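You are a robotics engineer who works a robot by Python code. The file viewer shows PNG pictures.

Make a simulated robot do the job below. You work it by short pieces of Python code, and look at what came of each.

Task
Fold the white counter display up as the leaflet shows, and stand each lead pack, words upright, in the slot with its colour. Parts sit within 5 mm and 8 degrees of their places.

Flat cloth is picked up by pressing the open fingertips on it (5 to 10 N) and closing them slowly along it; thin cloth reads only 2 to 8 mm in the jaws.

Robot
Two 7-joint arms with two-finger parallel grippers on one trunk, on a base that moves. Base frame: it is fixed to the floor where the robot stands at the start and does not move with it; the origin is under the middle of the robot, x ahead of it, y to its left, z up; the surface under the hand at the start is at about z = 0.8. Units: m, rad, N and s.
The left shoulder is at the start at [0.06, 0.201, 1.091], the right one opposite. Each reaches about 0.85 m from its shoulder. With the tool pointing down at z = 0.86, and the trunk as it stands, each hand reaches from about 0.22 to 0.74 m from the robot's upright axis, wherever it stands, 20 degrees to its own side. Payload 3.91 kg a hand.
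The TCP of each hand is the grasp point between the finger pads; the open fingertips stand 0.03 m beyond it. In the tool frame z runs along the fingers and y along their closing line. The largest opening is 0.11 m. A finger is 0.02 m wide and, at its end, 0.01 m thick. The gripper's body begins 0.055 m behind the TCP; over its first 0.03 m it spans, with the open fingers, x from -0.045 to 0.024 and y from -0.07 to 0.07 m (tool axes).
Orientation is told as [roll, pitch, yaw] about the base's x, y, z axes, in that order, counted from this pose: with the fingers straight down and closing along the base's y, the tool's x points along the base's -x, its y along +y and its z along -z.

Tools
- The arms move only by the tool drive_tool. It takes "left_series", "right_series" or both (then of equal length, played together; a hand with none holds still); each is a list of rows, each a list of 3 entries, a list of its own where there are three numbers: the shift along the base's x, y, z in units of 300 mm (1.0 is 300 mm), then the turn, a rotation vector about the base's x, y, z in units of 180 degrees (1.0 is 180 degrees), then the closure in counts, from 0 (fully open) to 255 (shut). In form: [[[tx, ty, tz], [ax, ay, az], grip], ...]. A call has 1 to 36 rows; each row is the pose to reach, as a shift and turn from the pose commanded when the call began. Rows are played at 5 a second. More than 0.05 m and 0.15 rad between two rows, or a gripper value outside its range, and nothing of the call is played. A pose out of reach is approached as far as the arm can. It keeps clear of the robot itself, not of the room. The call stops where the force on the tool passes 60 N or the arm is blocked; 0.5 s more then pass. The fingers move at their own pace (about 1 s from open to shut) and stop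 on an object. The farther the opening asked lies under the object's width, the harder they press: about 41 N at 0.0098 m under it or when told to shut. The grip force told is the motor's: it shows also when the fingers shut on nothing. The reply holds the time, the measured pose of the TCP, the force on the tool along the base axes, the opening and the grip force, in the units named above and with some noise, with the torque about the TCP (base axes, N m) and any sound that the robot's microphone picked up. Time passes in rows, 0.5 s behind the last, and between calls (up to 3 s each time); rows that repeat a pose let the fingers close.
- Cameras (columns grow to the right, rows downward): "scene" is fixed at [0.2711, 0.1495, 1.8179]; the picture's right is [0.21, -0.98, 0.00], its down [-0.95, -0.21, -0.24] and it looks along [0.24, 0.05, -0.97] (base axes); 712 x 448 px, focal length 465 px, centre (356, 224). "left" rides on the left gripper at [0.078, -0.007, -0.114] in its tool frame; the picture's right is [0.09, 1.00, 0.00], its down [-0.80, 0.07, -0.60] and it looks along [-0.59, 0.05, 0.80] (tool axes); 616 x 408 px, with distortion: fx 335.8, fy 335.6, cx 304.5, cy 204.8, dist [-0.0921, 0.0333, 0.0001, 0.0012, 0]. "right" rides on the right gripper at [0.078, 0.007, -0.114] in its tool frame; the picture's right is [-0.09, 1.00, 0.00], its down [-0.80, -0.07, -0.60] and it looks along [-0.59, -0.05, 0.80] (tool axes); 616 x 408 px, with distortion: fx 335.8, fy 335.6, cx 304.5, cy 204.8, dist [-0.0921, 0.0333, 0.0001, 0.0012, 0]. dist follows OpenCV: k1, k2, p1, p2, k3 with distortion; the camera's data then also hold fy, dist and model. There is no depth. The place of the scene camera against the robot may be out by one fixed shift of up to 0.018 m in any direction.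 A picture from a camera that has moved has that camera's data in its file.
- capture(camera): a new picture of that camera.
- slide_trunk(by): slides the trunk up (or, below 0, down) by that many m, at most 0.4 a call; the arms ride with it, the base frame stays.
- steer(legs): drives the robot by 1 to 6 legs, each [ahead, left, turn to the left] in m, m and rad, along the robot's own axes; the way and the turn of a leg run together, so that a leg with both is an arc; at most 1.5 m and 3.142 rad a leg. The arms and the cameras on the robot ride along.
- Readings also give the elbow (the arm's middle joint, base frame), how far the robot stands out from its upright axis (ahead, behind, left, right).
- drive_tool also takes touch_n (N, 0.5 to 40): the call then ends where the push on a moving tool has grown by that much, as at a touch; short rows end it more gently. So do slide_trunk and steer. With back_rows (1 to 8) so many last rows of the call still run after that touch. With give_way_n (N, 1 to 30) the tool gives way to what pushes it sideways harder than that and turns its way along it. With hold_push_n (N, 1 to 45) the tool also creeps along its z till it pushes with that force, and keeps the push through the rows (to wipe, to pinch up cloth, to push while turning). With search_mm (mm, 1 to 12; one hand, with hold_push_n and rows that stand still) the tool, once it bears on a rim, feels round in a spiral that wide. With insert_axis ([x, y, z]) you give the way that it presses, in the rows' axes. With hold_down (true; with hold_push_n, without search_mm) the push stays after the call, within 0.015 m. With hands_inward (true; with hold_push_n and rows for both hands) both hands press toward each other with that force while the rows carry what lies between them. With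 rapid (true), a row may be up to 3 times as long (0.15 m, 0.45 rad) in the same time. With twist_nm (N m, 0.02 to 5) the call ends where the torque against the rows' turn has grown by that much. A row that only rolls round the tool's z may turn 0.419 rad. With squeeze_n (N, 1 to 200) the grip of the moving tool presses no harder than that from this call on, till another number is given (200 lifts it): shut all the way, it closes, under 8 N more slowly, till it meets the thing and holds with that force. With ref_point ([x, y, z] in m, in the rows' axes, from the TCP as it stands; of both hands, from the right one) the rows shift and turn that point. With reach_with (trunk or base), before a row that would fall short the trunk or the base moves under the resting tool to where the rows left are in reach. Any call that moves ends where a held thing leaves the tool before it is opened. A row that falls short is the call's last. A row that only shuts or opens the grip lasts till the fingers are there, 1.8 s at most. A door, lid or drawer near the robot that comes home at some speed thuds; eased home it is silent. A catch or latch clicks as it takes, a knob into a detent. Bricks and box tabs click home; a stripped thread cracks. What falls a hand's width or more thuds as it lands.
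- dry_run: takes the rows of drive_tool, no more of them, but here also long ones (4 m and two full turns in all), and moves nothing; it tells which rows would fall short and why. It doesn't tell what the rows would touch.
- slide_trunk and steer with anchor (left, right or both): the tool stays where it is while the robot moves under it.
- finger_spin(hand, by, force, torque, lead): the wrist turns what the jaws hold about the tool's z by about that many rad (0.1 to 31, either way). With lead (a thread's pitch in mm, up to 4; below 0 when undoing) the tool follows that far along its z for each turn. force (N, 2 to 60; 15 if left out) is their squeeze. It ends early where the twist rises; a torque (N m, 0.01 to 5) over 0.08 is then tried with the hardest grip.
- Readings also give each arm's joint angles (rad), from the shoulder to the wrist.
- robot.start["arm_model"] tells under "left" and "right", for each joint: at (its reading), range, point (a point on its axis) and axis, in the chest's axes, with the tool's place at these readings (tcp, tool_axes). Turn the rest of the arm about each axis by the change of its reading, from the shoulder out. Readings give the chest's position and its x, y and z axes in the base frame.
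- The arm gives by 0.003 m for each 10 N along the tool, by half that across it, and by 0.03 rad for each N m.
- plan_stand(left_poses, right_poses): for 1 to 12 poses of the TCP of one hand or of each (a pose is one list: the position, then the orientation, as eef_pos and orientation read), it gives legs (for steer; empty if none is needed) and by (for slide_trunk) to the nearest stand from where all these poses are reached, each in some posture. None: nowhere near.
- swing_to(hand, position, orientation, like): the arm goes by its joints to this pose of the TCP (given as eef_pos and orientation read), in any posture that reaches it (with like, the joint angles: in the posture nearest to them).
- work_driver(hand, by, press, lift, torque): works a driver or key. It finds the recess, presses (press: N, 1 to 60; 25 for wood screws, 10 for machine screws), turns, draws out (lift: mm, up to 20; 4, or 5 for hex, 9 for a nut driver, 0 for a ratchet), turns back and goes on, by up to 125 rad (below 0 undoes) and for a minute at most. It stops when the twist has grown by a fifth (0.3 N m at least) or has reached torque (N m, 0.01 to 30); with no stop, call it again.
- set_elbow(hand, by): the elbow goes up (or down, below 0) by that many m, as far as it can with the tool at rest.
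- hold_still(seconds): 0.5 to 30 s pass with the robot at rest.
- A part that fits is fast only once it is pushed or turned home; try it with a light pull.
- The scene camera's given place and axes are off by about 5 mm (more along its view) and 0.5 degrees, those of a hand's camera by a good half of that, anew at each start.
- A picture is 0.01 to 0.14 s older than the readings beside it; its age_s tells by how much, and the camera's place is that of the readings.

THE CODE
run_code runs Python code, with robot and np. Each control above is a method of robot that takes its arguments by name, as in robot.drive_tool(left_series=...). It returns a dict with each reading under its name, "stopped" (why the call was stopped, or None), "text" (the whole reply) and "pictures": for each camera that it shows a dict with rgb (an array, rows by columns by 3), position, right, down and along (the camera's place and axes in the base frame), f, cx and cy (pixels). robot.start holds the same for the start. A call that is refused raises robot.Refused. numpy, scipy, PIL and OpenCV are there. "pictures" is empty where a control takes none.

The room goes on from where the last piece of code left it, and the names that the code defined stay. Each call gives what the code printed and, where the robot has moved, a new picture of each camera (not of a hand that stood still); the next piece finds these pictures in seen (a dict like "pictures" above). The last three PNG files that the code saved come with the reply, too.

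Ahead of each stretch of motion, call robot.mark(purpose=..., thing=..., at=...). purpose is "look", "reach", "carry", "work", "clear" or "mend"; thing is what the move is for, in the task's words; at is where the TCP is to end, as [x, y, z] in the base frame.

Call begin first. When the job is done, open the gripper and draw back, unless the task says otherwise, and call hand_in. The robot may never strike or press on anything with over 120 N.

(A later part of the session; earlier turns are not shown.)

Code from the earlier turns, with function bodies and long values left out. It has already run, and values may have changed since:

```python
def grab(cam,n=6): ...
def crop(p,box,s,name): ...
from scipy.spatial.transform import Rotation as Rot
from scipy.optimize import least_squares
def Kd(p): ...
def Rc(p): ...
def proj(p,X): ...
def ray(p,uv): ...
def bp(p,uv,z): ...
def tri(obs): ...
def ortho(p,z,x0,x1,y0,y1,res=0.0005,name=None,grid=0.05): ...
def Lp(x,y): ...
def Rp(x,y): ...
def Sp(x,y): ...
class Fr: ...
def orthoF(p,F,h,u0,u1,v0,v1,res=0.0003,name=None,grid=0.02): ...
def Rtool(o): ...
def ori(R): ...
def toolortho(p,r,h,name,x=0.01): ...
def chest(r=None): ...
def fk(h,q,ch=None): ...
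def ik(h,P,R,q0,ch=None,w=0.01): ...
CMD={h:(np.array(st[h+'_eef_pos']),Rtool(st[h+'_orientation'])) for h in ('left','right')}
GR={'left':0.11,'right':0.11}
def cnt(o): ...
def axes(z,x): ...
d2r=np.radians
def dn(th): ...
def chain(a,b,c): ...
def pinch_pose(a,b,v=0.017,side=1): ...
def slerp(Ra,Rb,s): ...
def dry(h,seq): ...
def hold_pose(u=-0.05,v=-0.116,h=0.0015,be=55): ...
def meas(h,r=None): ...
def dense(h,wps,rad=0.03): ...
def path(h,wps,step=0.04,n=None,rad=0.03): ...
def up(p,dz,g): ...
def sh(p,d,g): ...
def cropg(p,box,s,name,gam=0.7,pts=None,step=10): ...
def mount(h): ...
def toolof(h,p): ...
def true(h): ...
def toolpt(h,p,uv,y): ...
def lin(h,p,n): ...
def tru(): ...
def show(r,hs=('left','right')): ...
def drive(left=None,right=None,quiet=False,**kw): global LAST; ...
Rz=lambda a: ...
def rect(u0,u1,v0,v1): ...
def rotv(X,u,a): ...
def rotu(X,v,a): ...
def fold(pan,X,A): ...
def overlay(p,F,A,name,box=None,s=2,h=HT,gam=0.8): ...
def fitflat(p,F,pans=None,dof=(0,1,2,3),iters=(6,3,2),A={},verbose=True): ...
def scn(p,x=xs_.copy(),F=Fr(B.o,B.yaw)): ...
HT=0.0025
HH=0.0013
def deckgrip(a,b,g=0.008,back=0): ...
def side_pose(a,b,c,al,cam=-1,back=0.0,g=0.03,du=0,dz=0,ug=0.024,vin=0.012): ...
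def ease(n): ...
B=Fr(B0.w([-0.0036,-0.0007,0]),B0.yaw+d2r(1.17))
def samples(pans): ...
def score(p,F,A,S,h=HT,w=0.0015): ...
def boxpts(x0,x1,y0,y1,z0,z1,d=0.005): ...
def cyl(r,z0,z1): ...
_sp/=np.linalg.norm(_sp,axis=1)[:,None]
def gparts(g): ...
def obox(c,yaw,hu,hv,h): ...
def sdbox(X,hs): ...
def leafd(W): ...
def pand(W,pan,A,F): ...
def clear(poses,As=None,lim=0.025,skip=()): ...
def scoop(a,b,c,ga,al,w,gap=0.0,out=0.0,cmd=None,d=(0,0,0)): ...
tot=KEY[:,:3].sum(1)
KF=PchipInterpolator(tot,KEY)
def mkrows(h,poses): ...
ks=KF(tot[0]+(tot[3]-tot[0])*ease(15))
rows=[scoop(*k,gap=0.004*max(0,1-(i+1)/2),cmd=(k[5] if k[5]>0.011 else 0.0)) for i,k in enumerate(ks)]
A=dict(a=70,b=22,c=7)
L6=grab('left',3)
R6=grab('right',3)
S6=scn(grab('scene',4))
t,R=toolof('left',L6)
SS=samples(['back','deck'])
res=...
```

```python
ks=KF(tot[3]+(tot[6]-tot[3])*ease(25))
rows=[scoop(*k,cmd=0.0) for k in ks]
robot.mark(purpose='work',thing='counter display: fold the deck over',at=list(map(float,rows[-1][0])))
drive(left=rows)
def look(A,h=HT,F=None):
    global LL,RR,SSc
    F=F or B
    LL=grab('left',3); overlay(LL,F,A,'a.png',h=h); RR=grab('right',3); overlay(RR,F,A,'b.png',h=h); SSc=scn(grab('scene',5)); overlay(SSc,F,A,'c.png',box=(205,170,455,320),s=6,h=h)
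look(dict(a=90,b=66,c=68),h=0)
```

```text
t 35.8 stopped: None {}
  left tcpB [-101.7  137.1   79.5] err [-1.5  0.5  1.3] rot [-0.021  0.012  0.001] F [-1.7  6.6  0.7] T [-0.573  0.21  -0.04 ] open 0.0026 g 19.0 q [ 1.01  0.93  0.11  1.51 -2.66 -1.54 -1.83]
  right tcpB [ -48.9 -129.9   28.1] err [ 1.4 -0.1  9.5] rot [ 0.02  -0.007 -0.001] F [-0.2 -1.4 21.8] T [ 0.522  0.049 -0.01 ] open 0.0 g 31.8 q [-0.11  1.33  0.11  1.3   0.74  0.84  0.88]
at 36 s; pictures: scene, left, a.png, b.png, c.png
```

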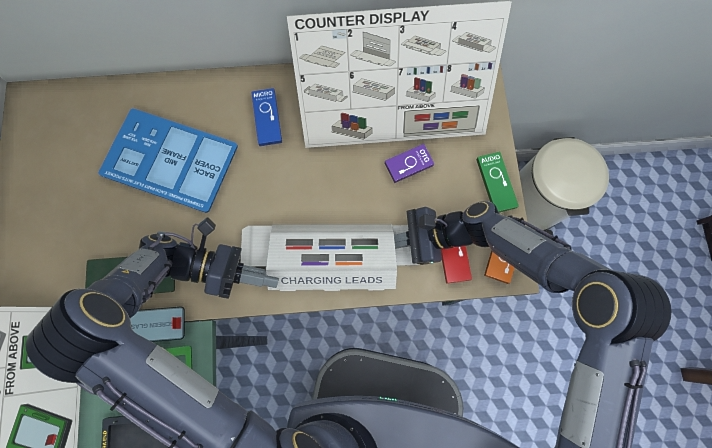

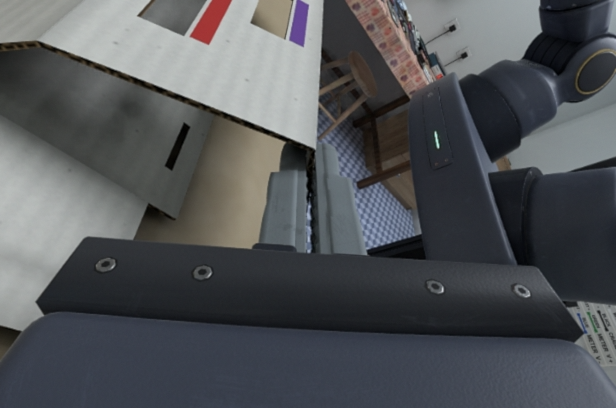

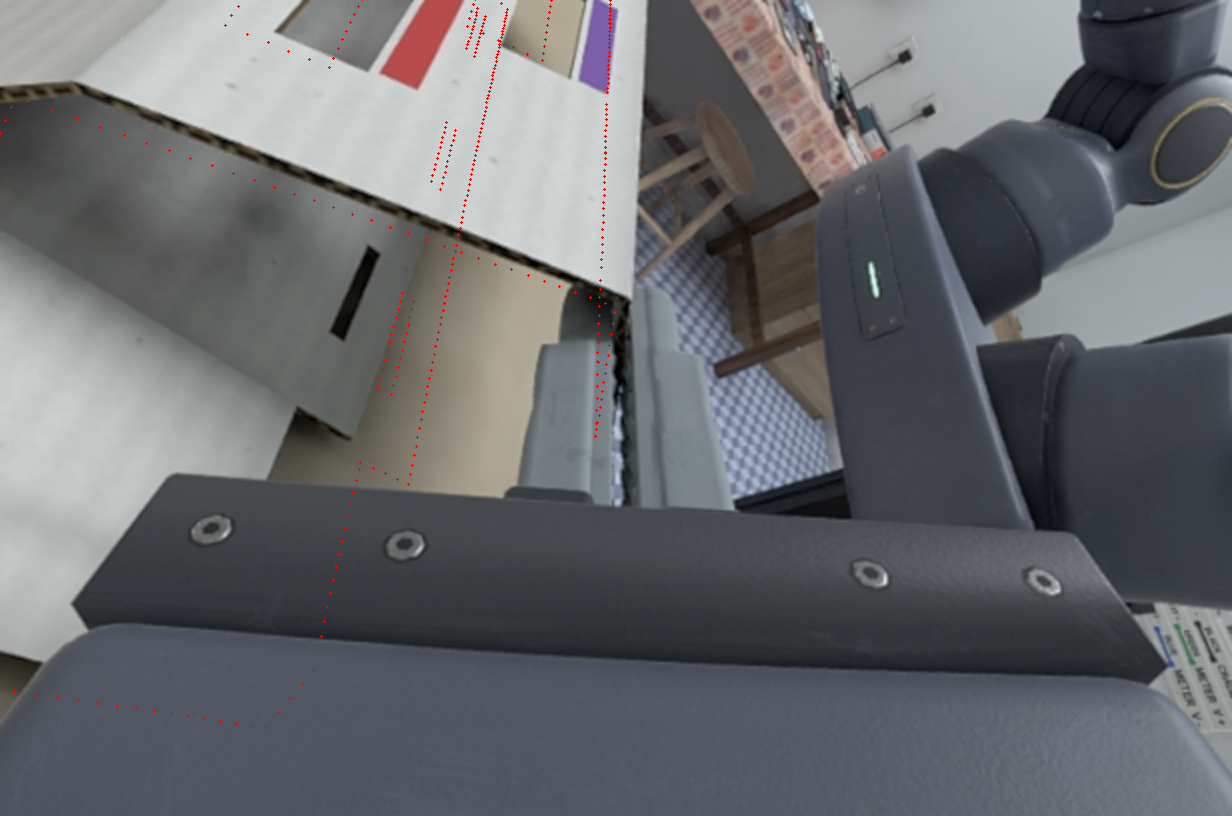

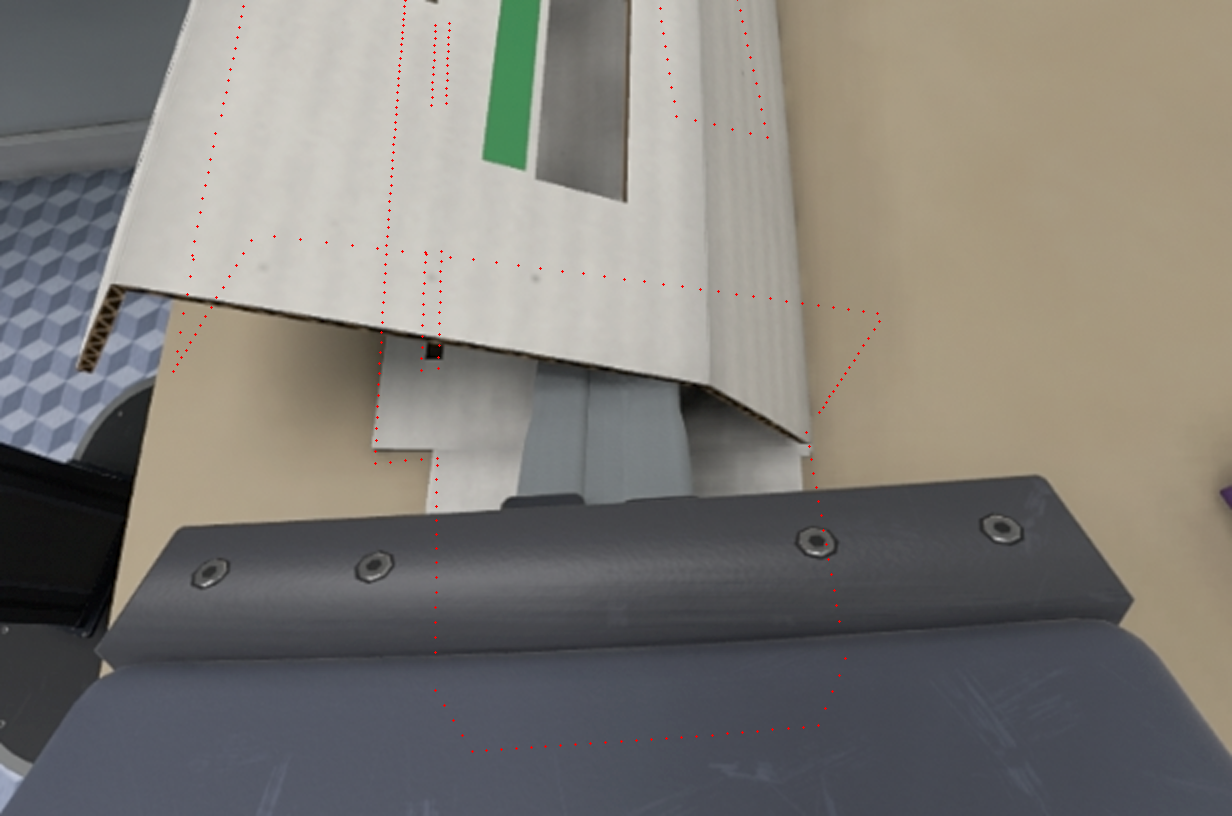

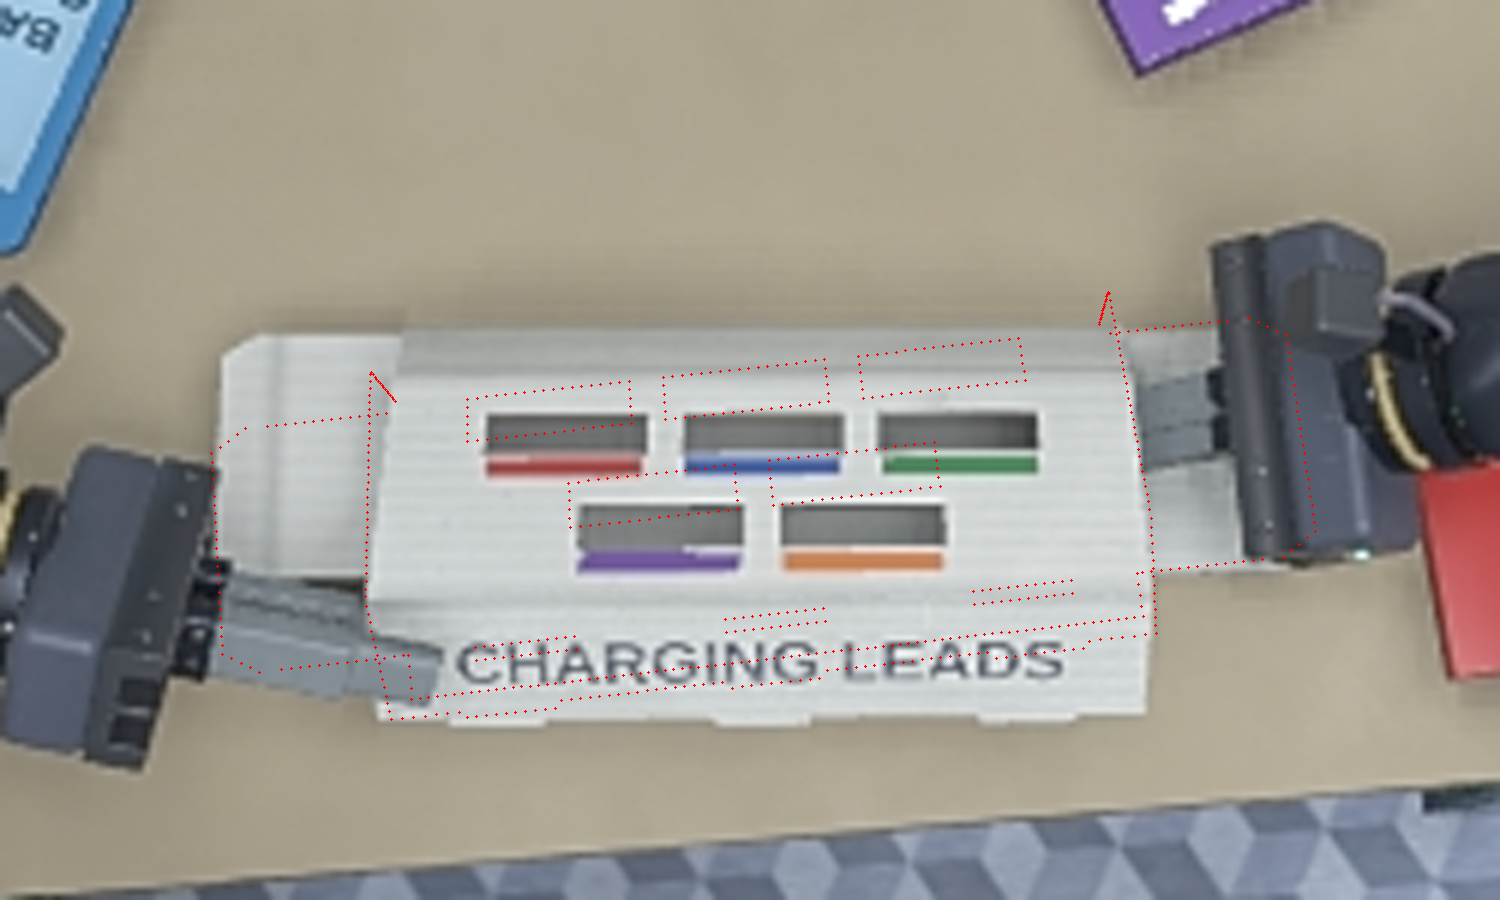

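```python
def px(x,y,s=2,box=(0,0)): return (box[0]+x/s-.5,box[1]+y/s-.5)
def fitpts(obs,A0_,F,free,camsig=0.0015,tilt=0.05,verbose=True):
    cams=[]; 
    for o in obs:
        if not any(o[0] is c for c in cams): cams.append(o[0])
    def W(x,pan,X):
        A=dict(A0_); A.update(zip(free,x[6:6+len(free)]))
        return F.w(fold(pan,np.array([X])/1000.,A)@Rot.from_rotvec(x[3:6]).as_matrix().T+x[:3])
    def f(x):
        r=[]; dc=x[6+len(free):].reshape(-1,3)
        for p,pan,X,uv in obs:
            i=[p is c for c in cams].index(True)
            r+=list((proj(p,W(x,pan,X)-dc[i])[0]-uv)/(0.8 if 'dist' in p else 0.4))
        return np.r_[r,dc.ravel()/camsig,x[3:5]/tilt,x[2]/(tilt*0.2+0.0005)]
    x0=np.r_[np.zeros(6),[A0_[k] for k in free],np.zeros(3*len(cams))]
    s=least_squares(f,x0,loss='soft_l1',x_scale=np.r_[[.001]*3,[.01]*3,[1]*len(free),[.001]*3*len(cams)]); x=s.x
    A=dict(A0_); A.update(zip(free,map(float,x[6:6+len(free)])))
    if verbose:
        print('shift',(x[:3]*1000).round(1),'rpy',np.degrees(x[3:6]).round(2),{k:round(v,1) for k,v in A.items()},'cam',((x[6+len(free):].reshape(-1,3)@F.R)*1000).round(1).tolist())
        print('res',np.hypot(*s.fun[:2*len(obs)].reshape(-1,2).T).round(1))
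    return x,A
sb=lambda x,y: px(x,y,6,(205,170))
obs=[(SSc,'deck',(64.6,96.8,0),sb(486,414)),(SSc,'deck',(83,40.2,0),sb(647,454)),(SSc,'deck',(64.6,-96.8,0),sb(1038,411)),(SSc,'deck',(83,-40.2,0),sb(878,450)),
(SSc,'deck',(105.1,62.5,0),sb(578,505)),(SSc,'deck',(123.5,-62.5,0),sb(946,545)),(SSc,'front',(191.5,131,0),sb(379,720)),(SSc,'front',(191.5,-131,0),sb(1146,712)),
(SSc,'lipL',(-11.5,200,2.5),sb(222,358)),(SSc,'lipL',(-3.5,187,2.5),sb(259,334)),
(LL,'floor',(-110,133,2.5),px(351,435)),(LL,'floor',(-94,133,2.5),px(297,406)),(LL,'floor',(-94,72.7,2.5),px(368,245)),(LL,'floor',(-98.6,72.7,2.5),px(380,253)),(LL,'floor',(-98.6,108.7,2.5),px(343,340)),(LL,'floor',(-94,108.7,2.5),px(330,331)),
(LL,'deck',(48,131,0),px(77,82)),(LL,'deck',(144,131,0),px(631,297)),(LL,'deck',(64.6,96.8,0),px(275,31)),(LL,'deck',(83,96.8,0),px(368,71)),(LL,'deck',(123.5,62.5,0),px(571,78)),
(RR,'deck',(144,-131,0),px(112,285)),(RR,'front',(191.5,-131,0),px(77,370)),(RR,'deck',(48,-131,0),px(709,384)),(RR,'deck',(83,-96.8,0),px(536,179)),(RR,'deck',(64.6,-96.8,0),px(628,202)),
(RR,'floor',(-110,-133,2.5),px(372,449)),(RR,'floor',(-94,-133,2.5),px(431,451)),(RR,'floor',(-98.6,-108.7,2.5),px(425,359)),(RR,'floor',(-3.5,-133,2.5),px(802,455))]
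x,A7=fitpts(obs,dict(a=110,b=45,c=68,eL=0),B,['a','b','c','eL'])
Rf=Rot.from_rotvec(x[3:6]).as_matrix()
print('floor corners h',((np.array([[0,.133,0],[-.11,.133,0],[0,-.133,0],[-.11,-.133,0]])@Rf.T+x[:3])*1000).round(1))
t,R=true('left')
Rw=B.R@Rf@Rot.from_euler('y',-d2r(A7['a']+A7['b']+A7['c'])).as_matrix(); ow=B.w(fold('front',np.zeros((1,3)),A7)@Rf.T+x[:3])[0]
GW=(Rw.T@(t+x[13:16]-ow),Rw.T@R); print(GW, np.degrees(np.arcsin(GW[1][0,2])))
crop(RR,(0,100,440,260),4,'a.png')
```

```text
shift [12.1 -8.3  1.9] rpy [ 1.61 -0.63 -5.73] {'a': 123.5, 'b': 30.1, 'c': 69.7, 'eL': 0.6} cam [[-1.4, -0.4, 0.5], [0.8, 2.2, -2.9], [0.9, -0.9, 1.0]]
res [0.7 0.4 1.  0.7 0.2 0.7 0.8 0.5 0.4 0.7 1.5 1.3 1.  0.5 0.7 0.5 2.1 1.  2.1 1.6 1.8 4.6 0.6 0.4 0.7 1.3 0.6 1.3 1.2 2.2]
floor corners h [[  25.4  124.     5.7]
 [ -84.1  135.     4.6]
 [  -1.1 -140.6   -1.9]
 [-110.6 -129.6   -3. ]]
(array([0.1616, 0.1377, 0.0023]), array([[-0.962 , -0.0099,  0.2729],
       [-0.2724, -0.0333, -0.9616],
       [ 0.0186, -0.9994,  0.0294]])) 15.835874327196322
at 36 s; pictures: a.png
```

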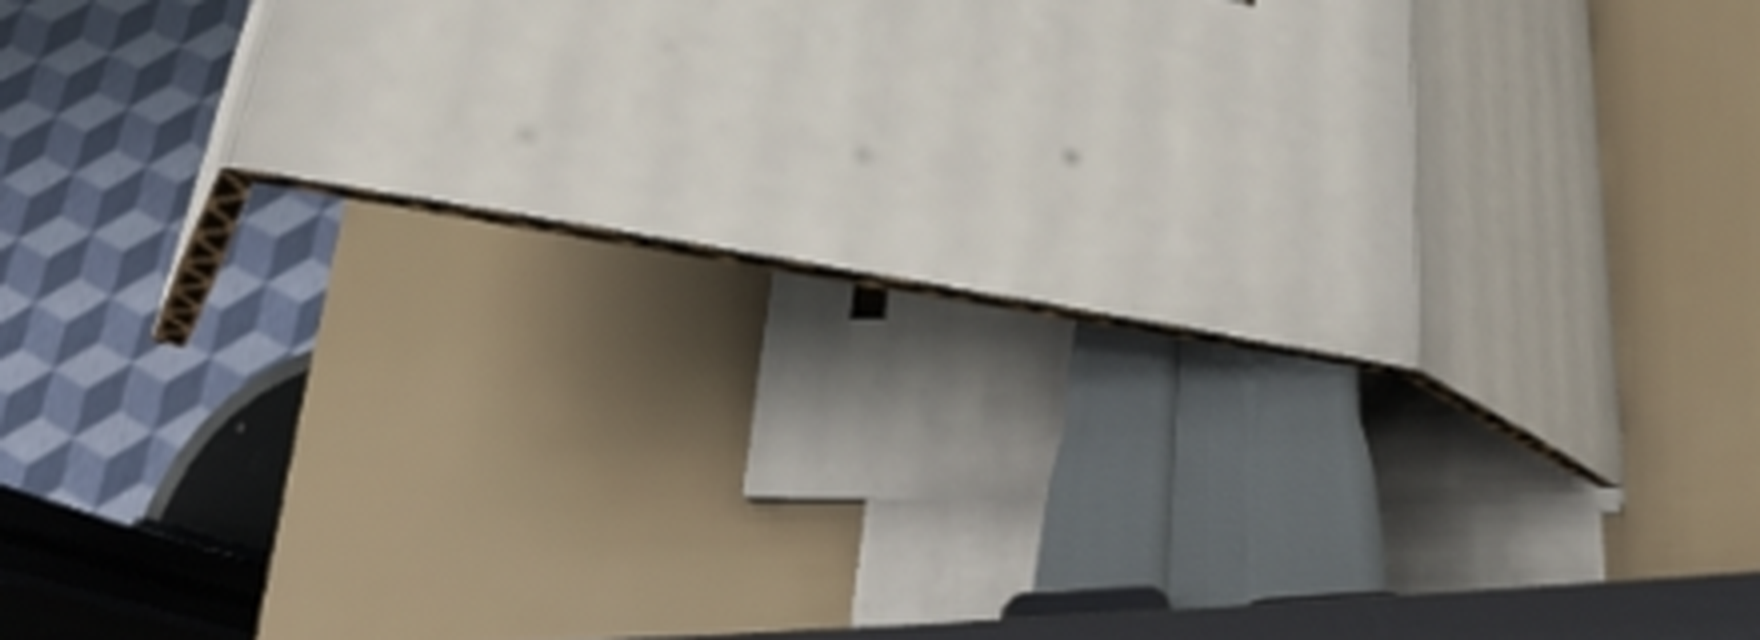

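```python
def gparts(g):
    f=np.vstack([boxpts(-.0105,.0105,s*g/2,s*(g/2+.01),-.003,.03,0.003) for s in (1,-1)]+[boxpts(-.0115,.0115,s*g/2,s*(g/2+.015),-.045,-.002,0.004) for s in (1,-1)])
    body=np.vstack([boxpts(-.025,.025,-.068,.068,-.11,-.055),boxpts(-.045,-.025,-.028,.028,-.095,-.055)]+[boxpts(-.013,.013,s*g/2,s*(g/2+.019),-.055,-.043) for s in (1,-1)])
    return {'fing':f,'body':body,'cam':boxpts(.03,.102,-.022,.022,-.142,-.105),'wrist':np.vstack([cyl(.04,-.11,-.2),_sp*.058+[0,0,-.205]])}
B1=B; B=Fr(B1.w([x[0],x[1],0]),B1.yaw+x[5])
def wall(a,b,c,al=16.5,d=(0,0,0),g=0.0):
    al=d2r(al); R=axes([np.sin(al),-np.cos(al),0],[-1,0,0])
    return (B.w(fold('front',np.array([[0.1612,0.1375,HH]]),dict(a=a,b=b,c=c))[0]+d),B.R@Rot.from_euler('y',-d2r(a+b+c)).as_matrix()@R,g)
k0=np.array([123.5,30.1,69.7]); k1=np.array([92,82,96.]); w0=wall(*k0)
dp=CMD['left'][0]-w0[0]; dR=Rot.from_matrix(CMD['left'][1]@w0[1].T).as_rotvec(); print(dp,dR)
rows=[];As=[]
for s in ease(14):
    k=k0+s*(k1-k0); w=wall(*k); e=max(0,1-2*s)
    rows.append((w[0]+e*dp,Rot.from_rotvec(e*dR).as_matrix()@w[1],0.0)); As.append(dict(zip('abc',k)))
clear(rows,As); txt=dry('left',rows+[wall(90,90,93)])['text']; print(txt)
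if txt.startswith('every'):
    robot.mark(purpose='work',thing='counter display: fold the front wall down over its slits',at=list(map(float,rows[-1][0])))
    drive(left=rows,squeeze_n=32)
    look(As[-1],h=0)
```

```text
[ 0.0017 -0.0042  0.0053] [0.0671 0.0058 0.0305]
clear: {'fing/deck': (1.8, 0), 'fing/front': (-1.3, 10), 'body/lipL': (13.5, 13), 'body/table': (15.8, 13), 'fing/floor': (22.1, 13), 'fing/table': (24.7, 13)}
every row is in reach
t 38.9 stopped: None {}
  left tcpB [-101.2  137.7   43.8] err [-3.7  0.2  0.5] rot [-0.006 -0.    -0.027] F [-4.2  3.5  1.8] T [-0.077  0.068 -0.68 ] open 0.0018 g 40.5 q [ 1.07  1.    0.17  1.47 -2.6  -1.4  -2.65]
  right tcpB [ -48.8 -126.5   27. ] err [1.2 0.7 8.4] rot [ 0.019 -0.006  0.001] F [ 0.1 -0.1 20.1] T [ 0.402  0.013 -0.04 ] open 0.0 g 31.3 q [-0.12  1.33  0.11  1.3   0.74  0.84  0.88]
at 39 s; pictures: scene, left, a.png, b.png, c.png
```

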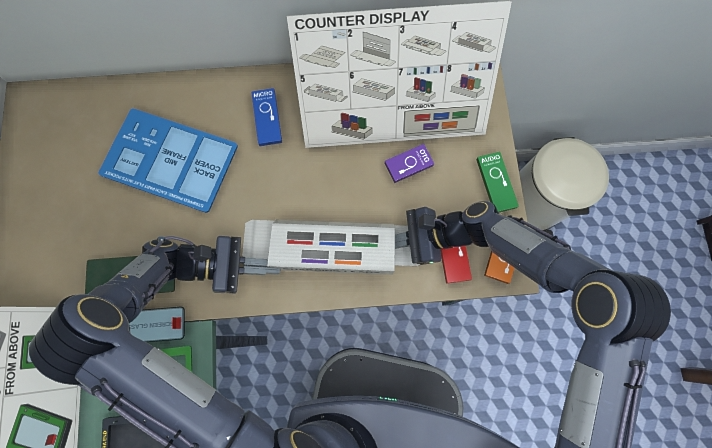

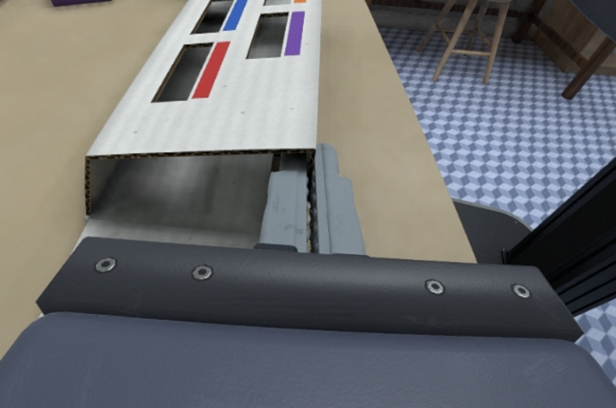

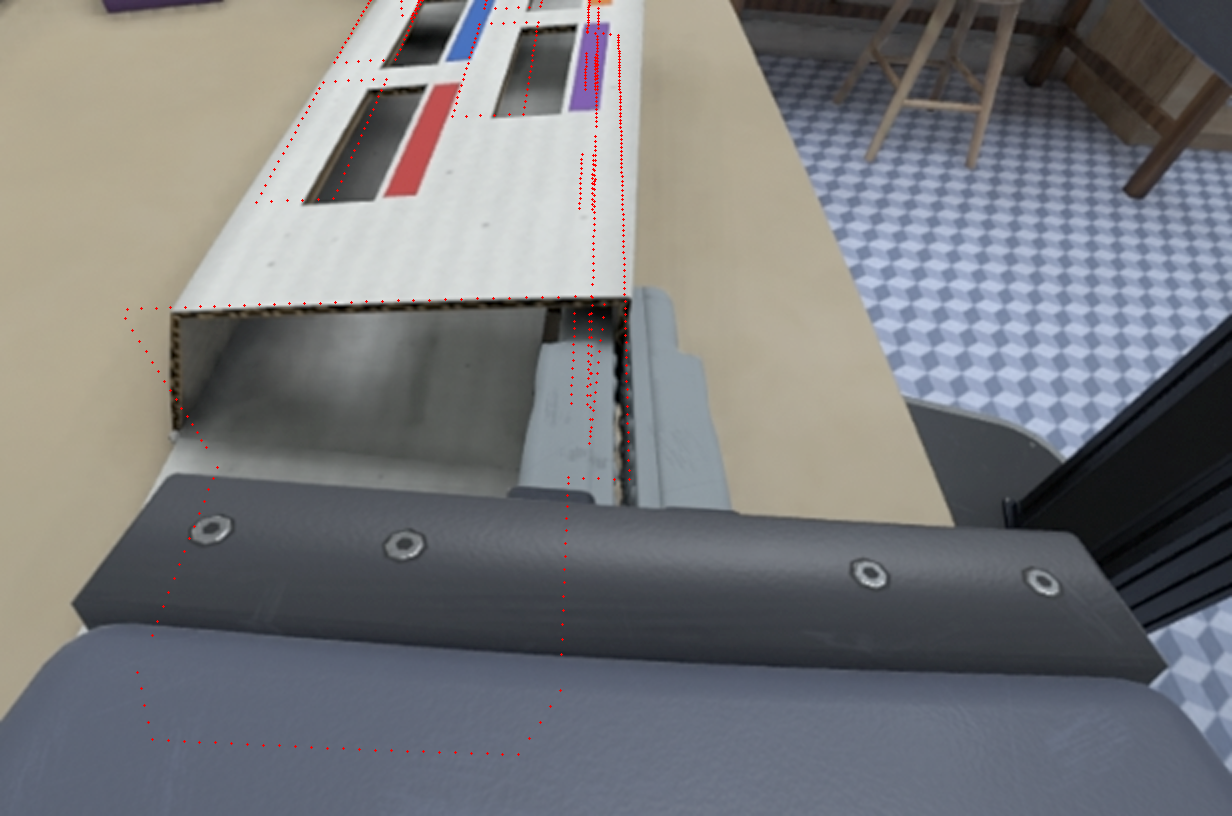

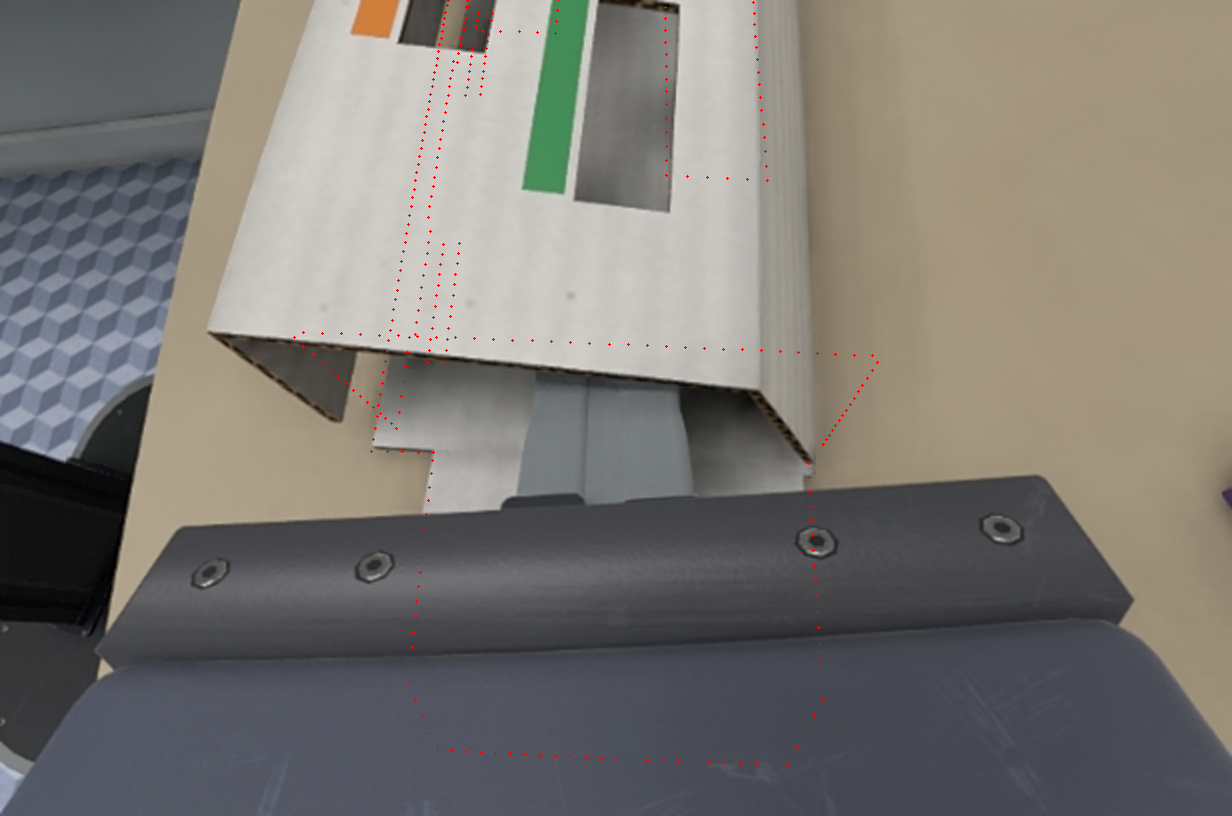

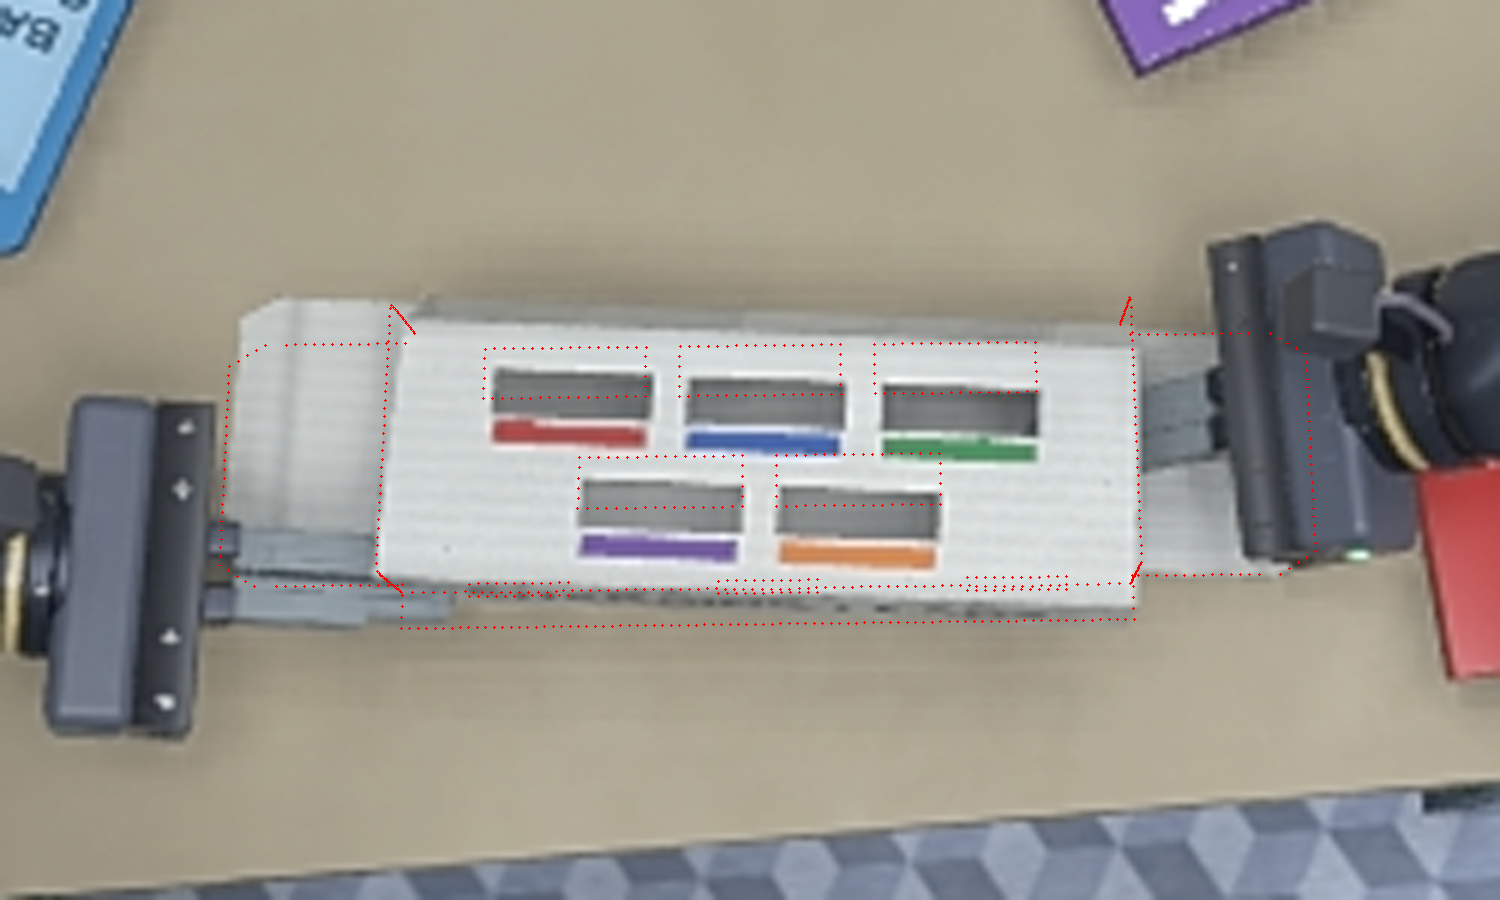

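```python
obs=[(SSc,'deck',(64.6,96.8,0),sb(494,368)),(SSc,'deck',(83,40.2,0),sb(651,421)),(SSc,'deck',(64.6,-96.8,0),sb(1039,389)),(SSc,'deck',(83,-40.2,0),sb(881,430)),
(SSc,'deck',(105.1,62.5,0),sb(583,479)),(SSc,'deck',(123.5,-62.5,0),sb(938,539)),
(SSc,'lipL',(-11.5,200,2.5),sb(241,318)),(SSc,'lipL',(-3.5,187,2.5),sb(279,297)),
(LL,'floor',(-2,133,2.5),px(170,437)),
(LL,'deck',(48,131,0),px(171,312)),(LL,'deck',(144,131,0),px(631,297)),(LL,'deck',(64.6,96.8,0),px(302,205)),(LL,'deck',(83,96.8,0),px(376,202)),(LL,'deck',(123.5,62.5,0),px(561,113)),(LL,'deck',(64.6,40.2,0),px(368,89)),(LL,'deck',(123.5,6,0),px(577,25)),
(RR,'deck',(144,-131,0),px(208,331)),(RR,'front',(191.5,-131,0),px(334,420)),(RR,'deck',(48,-131,0),px(760,390)),(RR,'deck',(83,-96.8,0),px(574,201)),(RR,'deck',(64.6,-96.8,0),px(669,212)),(RR,'deck',(123.5,-62.5,0),px(398,43)),
(RR,'floor',(-110,-133,2.5),px(373,446)),(RR,'floor',(-94,-133,2.5),px(432,451)),(RR,'floor',(-3.5,-133,2.5),px(804,475))]
x,A7=fitpts(obs,dict(a=110,b=60,c=98,eL=0),B,['a','b','c'])
Rf=Rot.from_rotvec(x[3:6]).as_matrix()
print('floor corners h',((np.array([[0,.133,0],[-.11,.133,0],[0,-.133,0],[-.11,-.133,0]])@Rf.T+x[:3])*1000).round(1))
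print('tab',fold('front',np.array([[0.1943,0,HH]]),A7))
t,R=true('left')
Rw=B.R@Rf@Rot.from_euler('y',-d2r(A7['a']+A7['b']+A7['c'])).as_matrix(); ow=B.w(fold('front',np.zeros((1,3)),A7)@Rf.T+x[:3])[0]
GW=(Rw.T@(t+x[12:15]-ow),Rw.T@R); print(GW, np.degrees(np.arcsin(GW[1][0,2])))
crop(RR,(90,140,440,260),5,'a.png')
for e in (8,15,22):
    c=CMD['left']; print(e,dry('left',[(c[0],Rot.from_rotvec(-B.R[:,1]*d2r(e)).as_matrix()@c[1])])['text'])
```

```text
shift [ 6.3 -4.3 -1.5] rpy [ 0.17 -0.39 -2.97] {'a': 113.6, 'b': 56.9, 'c': 101.0, 'eL': 0} cam [[-1.8, -0.1, 0.2], [1.2, 0.3, -1.7], [0.2, -0.2, 1.2]]
res [0.6 0.3 1.4 0.6 0.6 1.7 0.2 0.6 1.  1.  1.7 1.8 1.8 1.9 0.7 0.9 4.5 1.7 2.3 0.9 1.8 0.6 0.5 0.7 2. ]
floor corners h [[  13.2  128.5   -1.1]
 [ -96.7  134.2   -1.8]
 [  -0.6 -137.1   -1.9]
 [-110.4 -131.4   -2.6]]
tab [[-0.1137  0.      0.0118]]
(array([0.1623, 0.1368, 0.0026]), array([[-0.9605, -0.0331,  0.2762],
       [-0.2755, -0.0245, -0.961 ],
       [ 0.0386, -0.9992,  0.0144]])) 16.03361325410947
8 every row is in reach
15 every row is in reach
22 every row is in reach
at 39 s; pictures: scene, a.png
```

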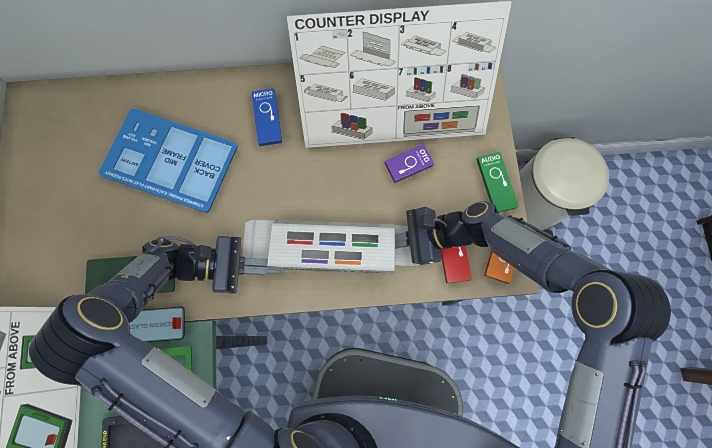

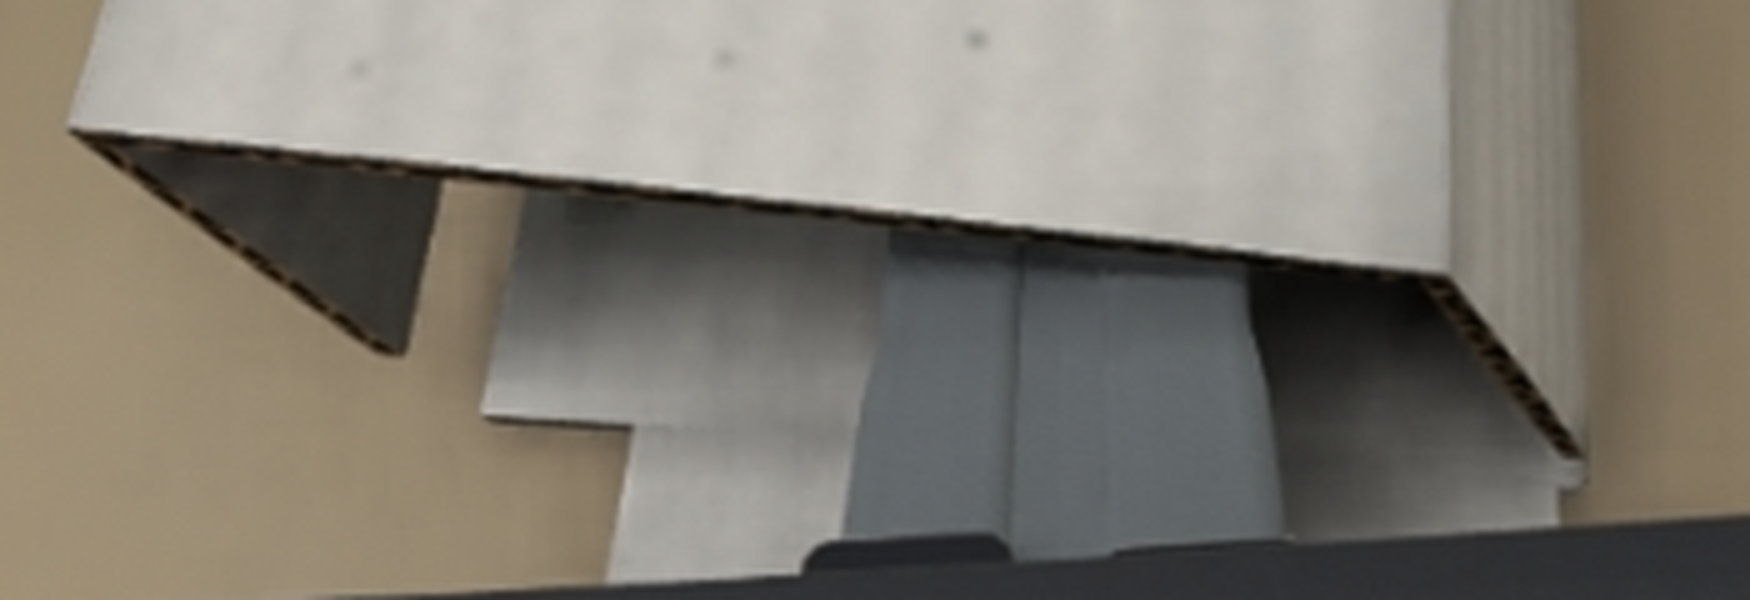

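```python
B2=B; B=Fr(B2.w([x[0]+0.0018,x[1],0]),B2.yaw+x[5])
def mv(h,d=(0,0,0),rv=(0,0,0),g=None):
    c=CMD[h]; return (c[0]+B.R@np.array(d)/1000.,Rot.from_rotvec(B.R@d2r(np.array(rv,float))).as_matrix()@c[1],GR[h] if g is None else g)
def eas(h,p,n):
    a=(CMD[h][0],CMD[h][1],GR[h])
    return [(a[0]+s*(p[0]-a[0]),slerp(a[1],p[1],s),a[2]+s*(p[2]-a[2])) for s in ease(n)]
tg=mv('left',(16,0.5,-3.5),(0,-3,1.0))
robot.mark(purpose='work',thing='counter display: bring the tabs over their slits',at=list(map(float,tg[0])))
drive(left=eas('left',tg,7),squeeze_n=200)
look(dict(a=96,b=80,c=97),h=0)
```

```text
t 40.6 stopped: None {}
  left tcpB [-99.6 135.9  40.7] err [-2.8 -0.8  0.9] rot [-0.003  0.006 -0.034] F [-3.1  1.3  0.9] T [-0.048  0.079 -0.88 ] open 0.0019 g 40.7 q [ 1.06  1.03  0.19  1.42 -2.59 -1.4  -2.66]
  right tcpB [ -50.4 -125.    27. ] err [1.2 0.7 8.4] rot [ 0.02  -0.004  0.001] F [ 1.4  0.1 20.1] T [ 0.419  0.02  -0.03 ] open 0.0 g 31.6 q [-0.12  1.33  0.11  1.3   0.74  0.84  0.88]
at 41 s; pictures: scene, left, a.png, b.png, c.png
```

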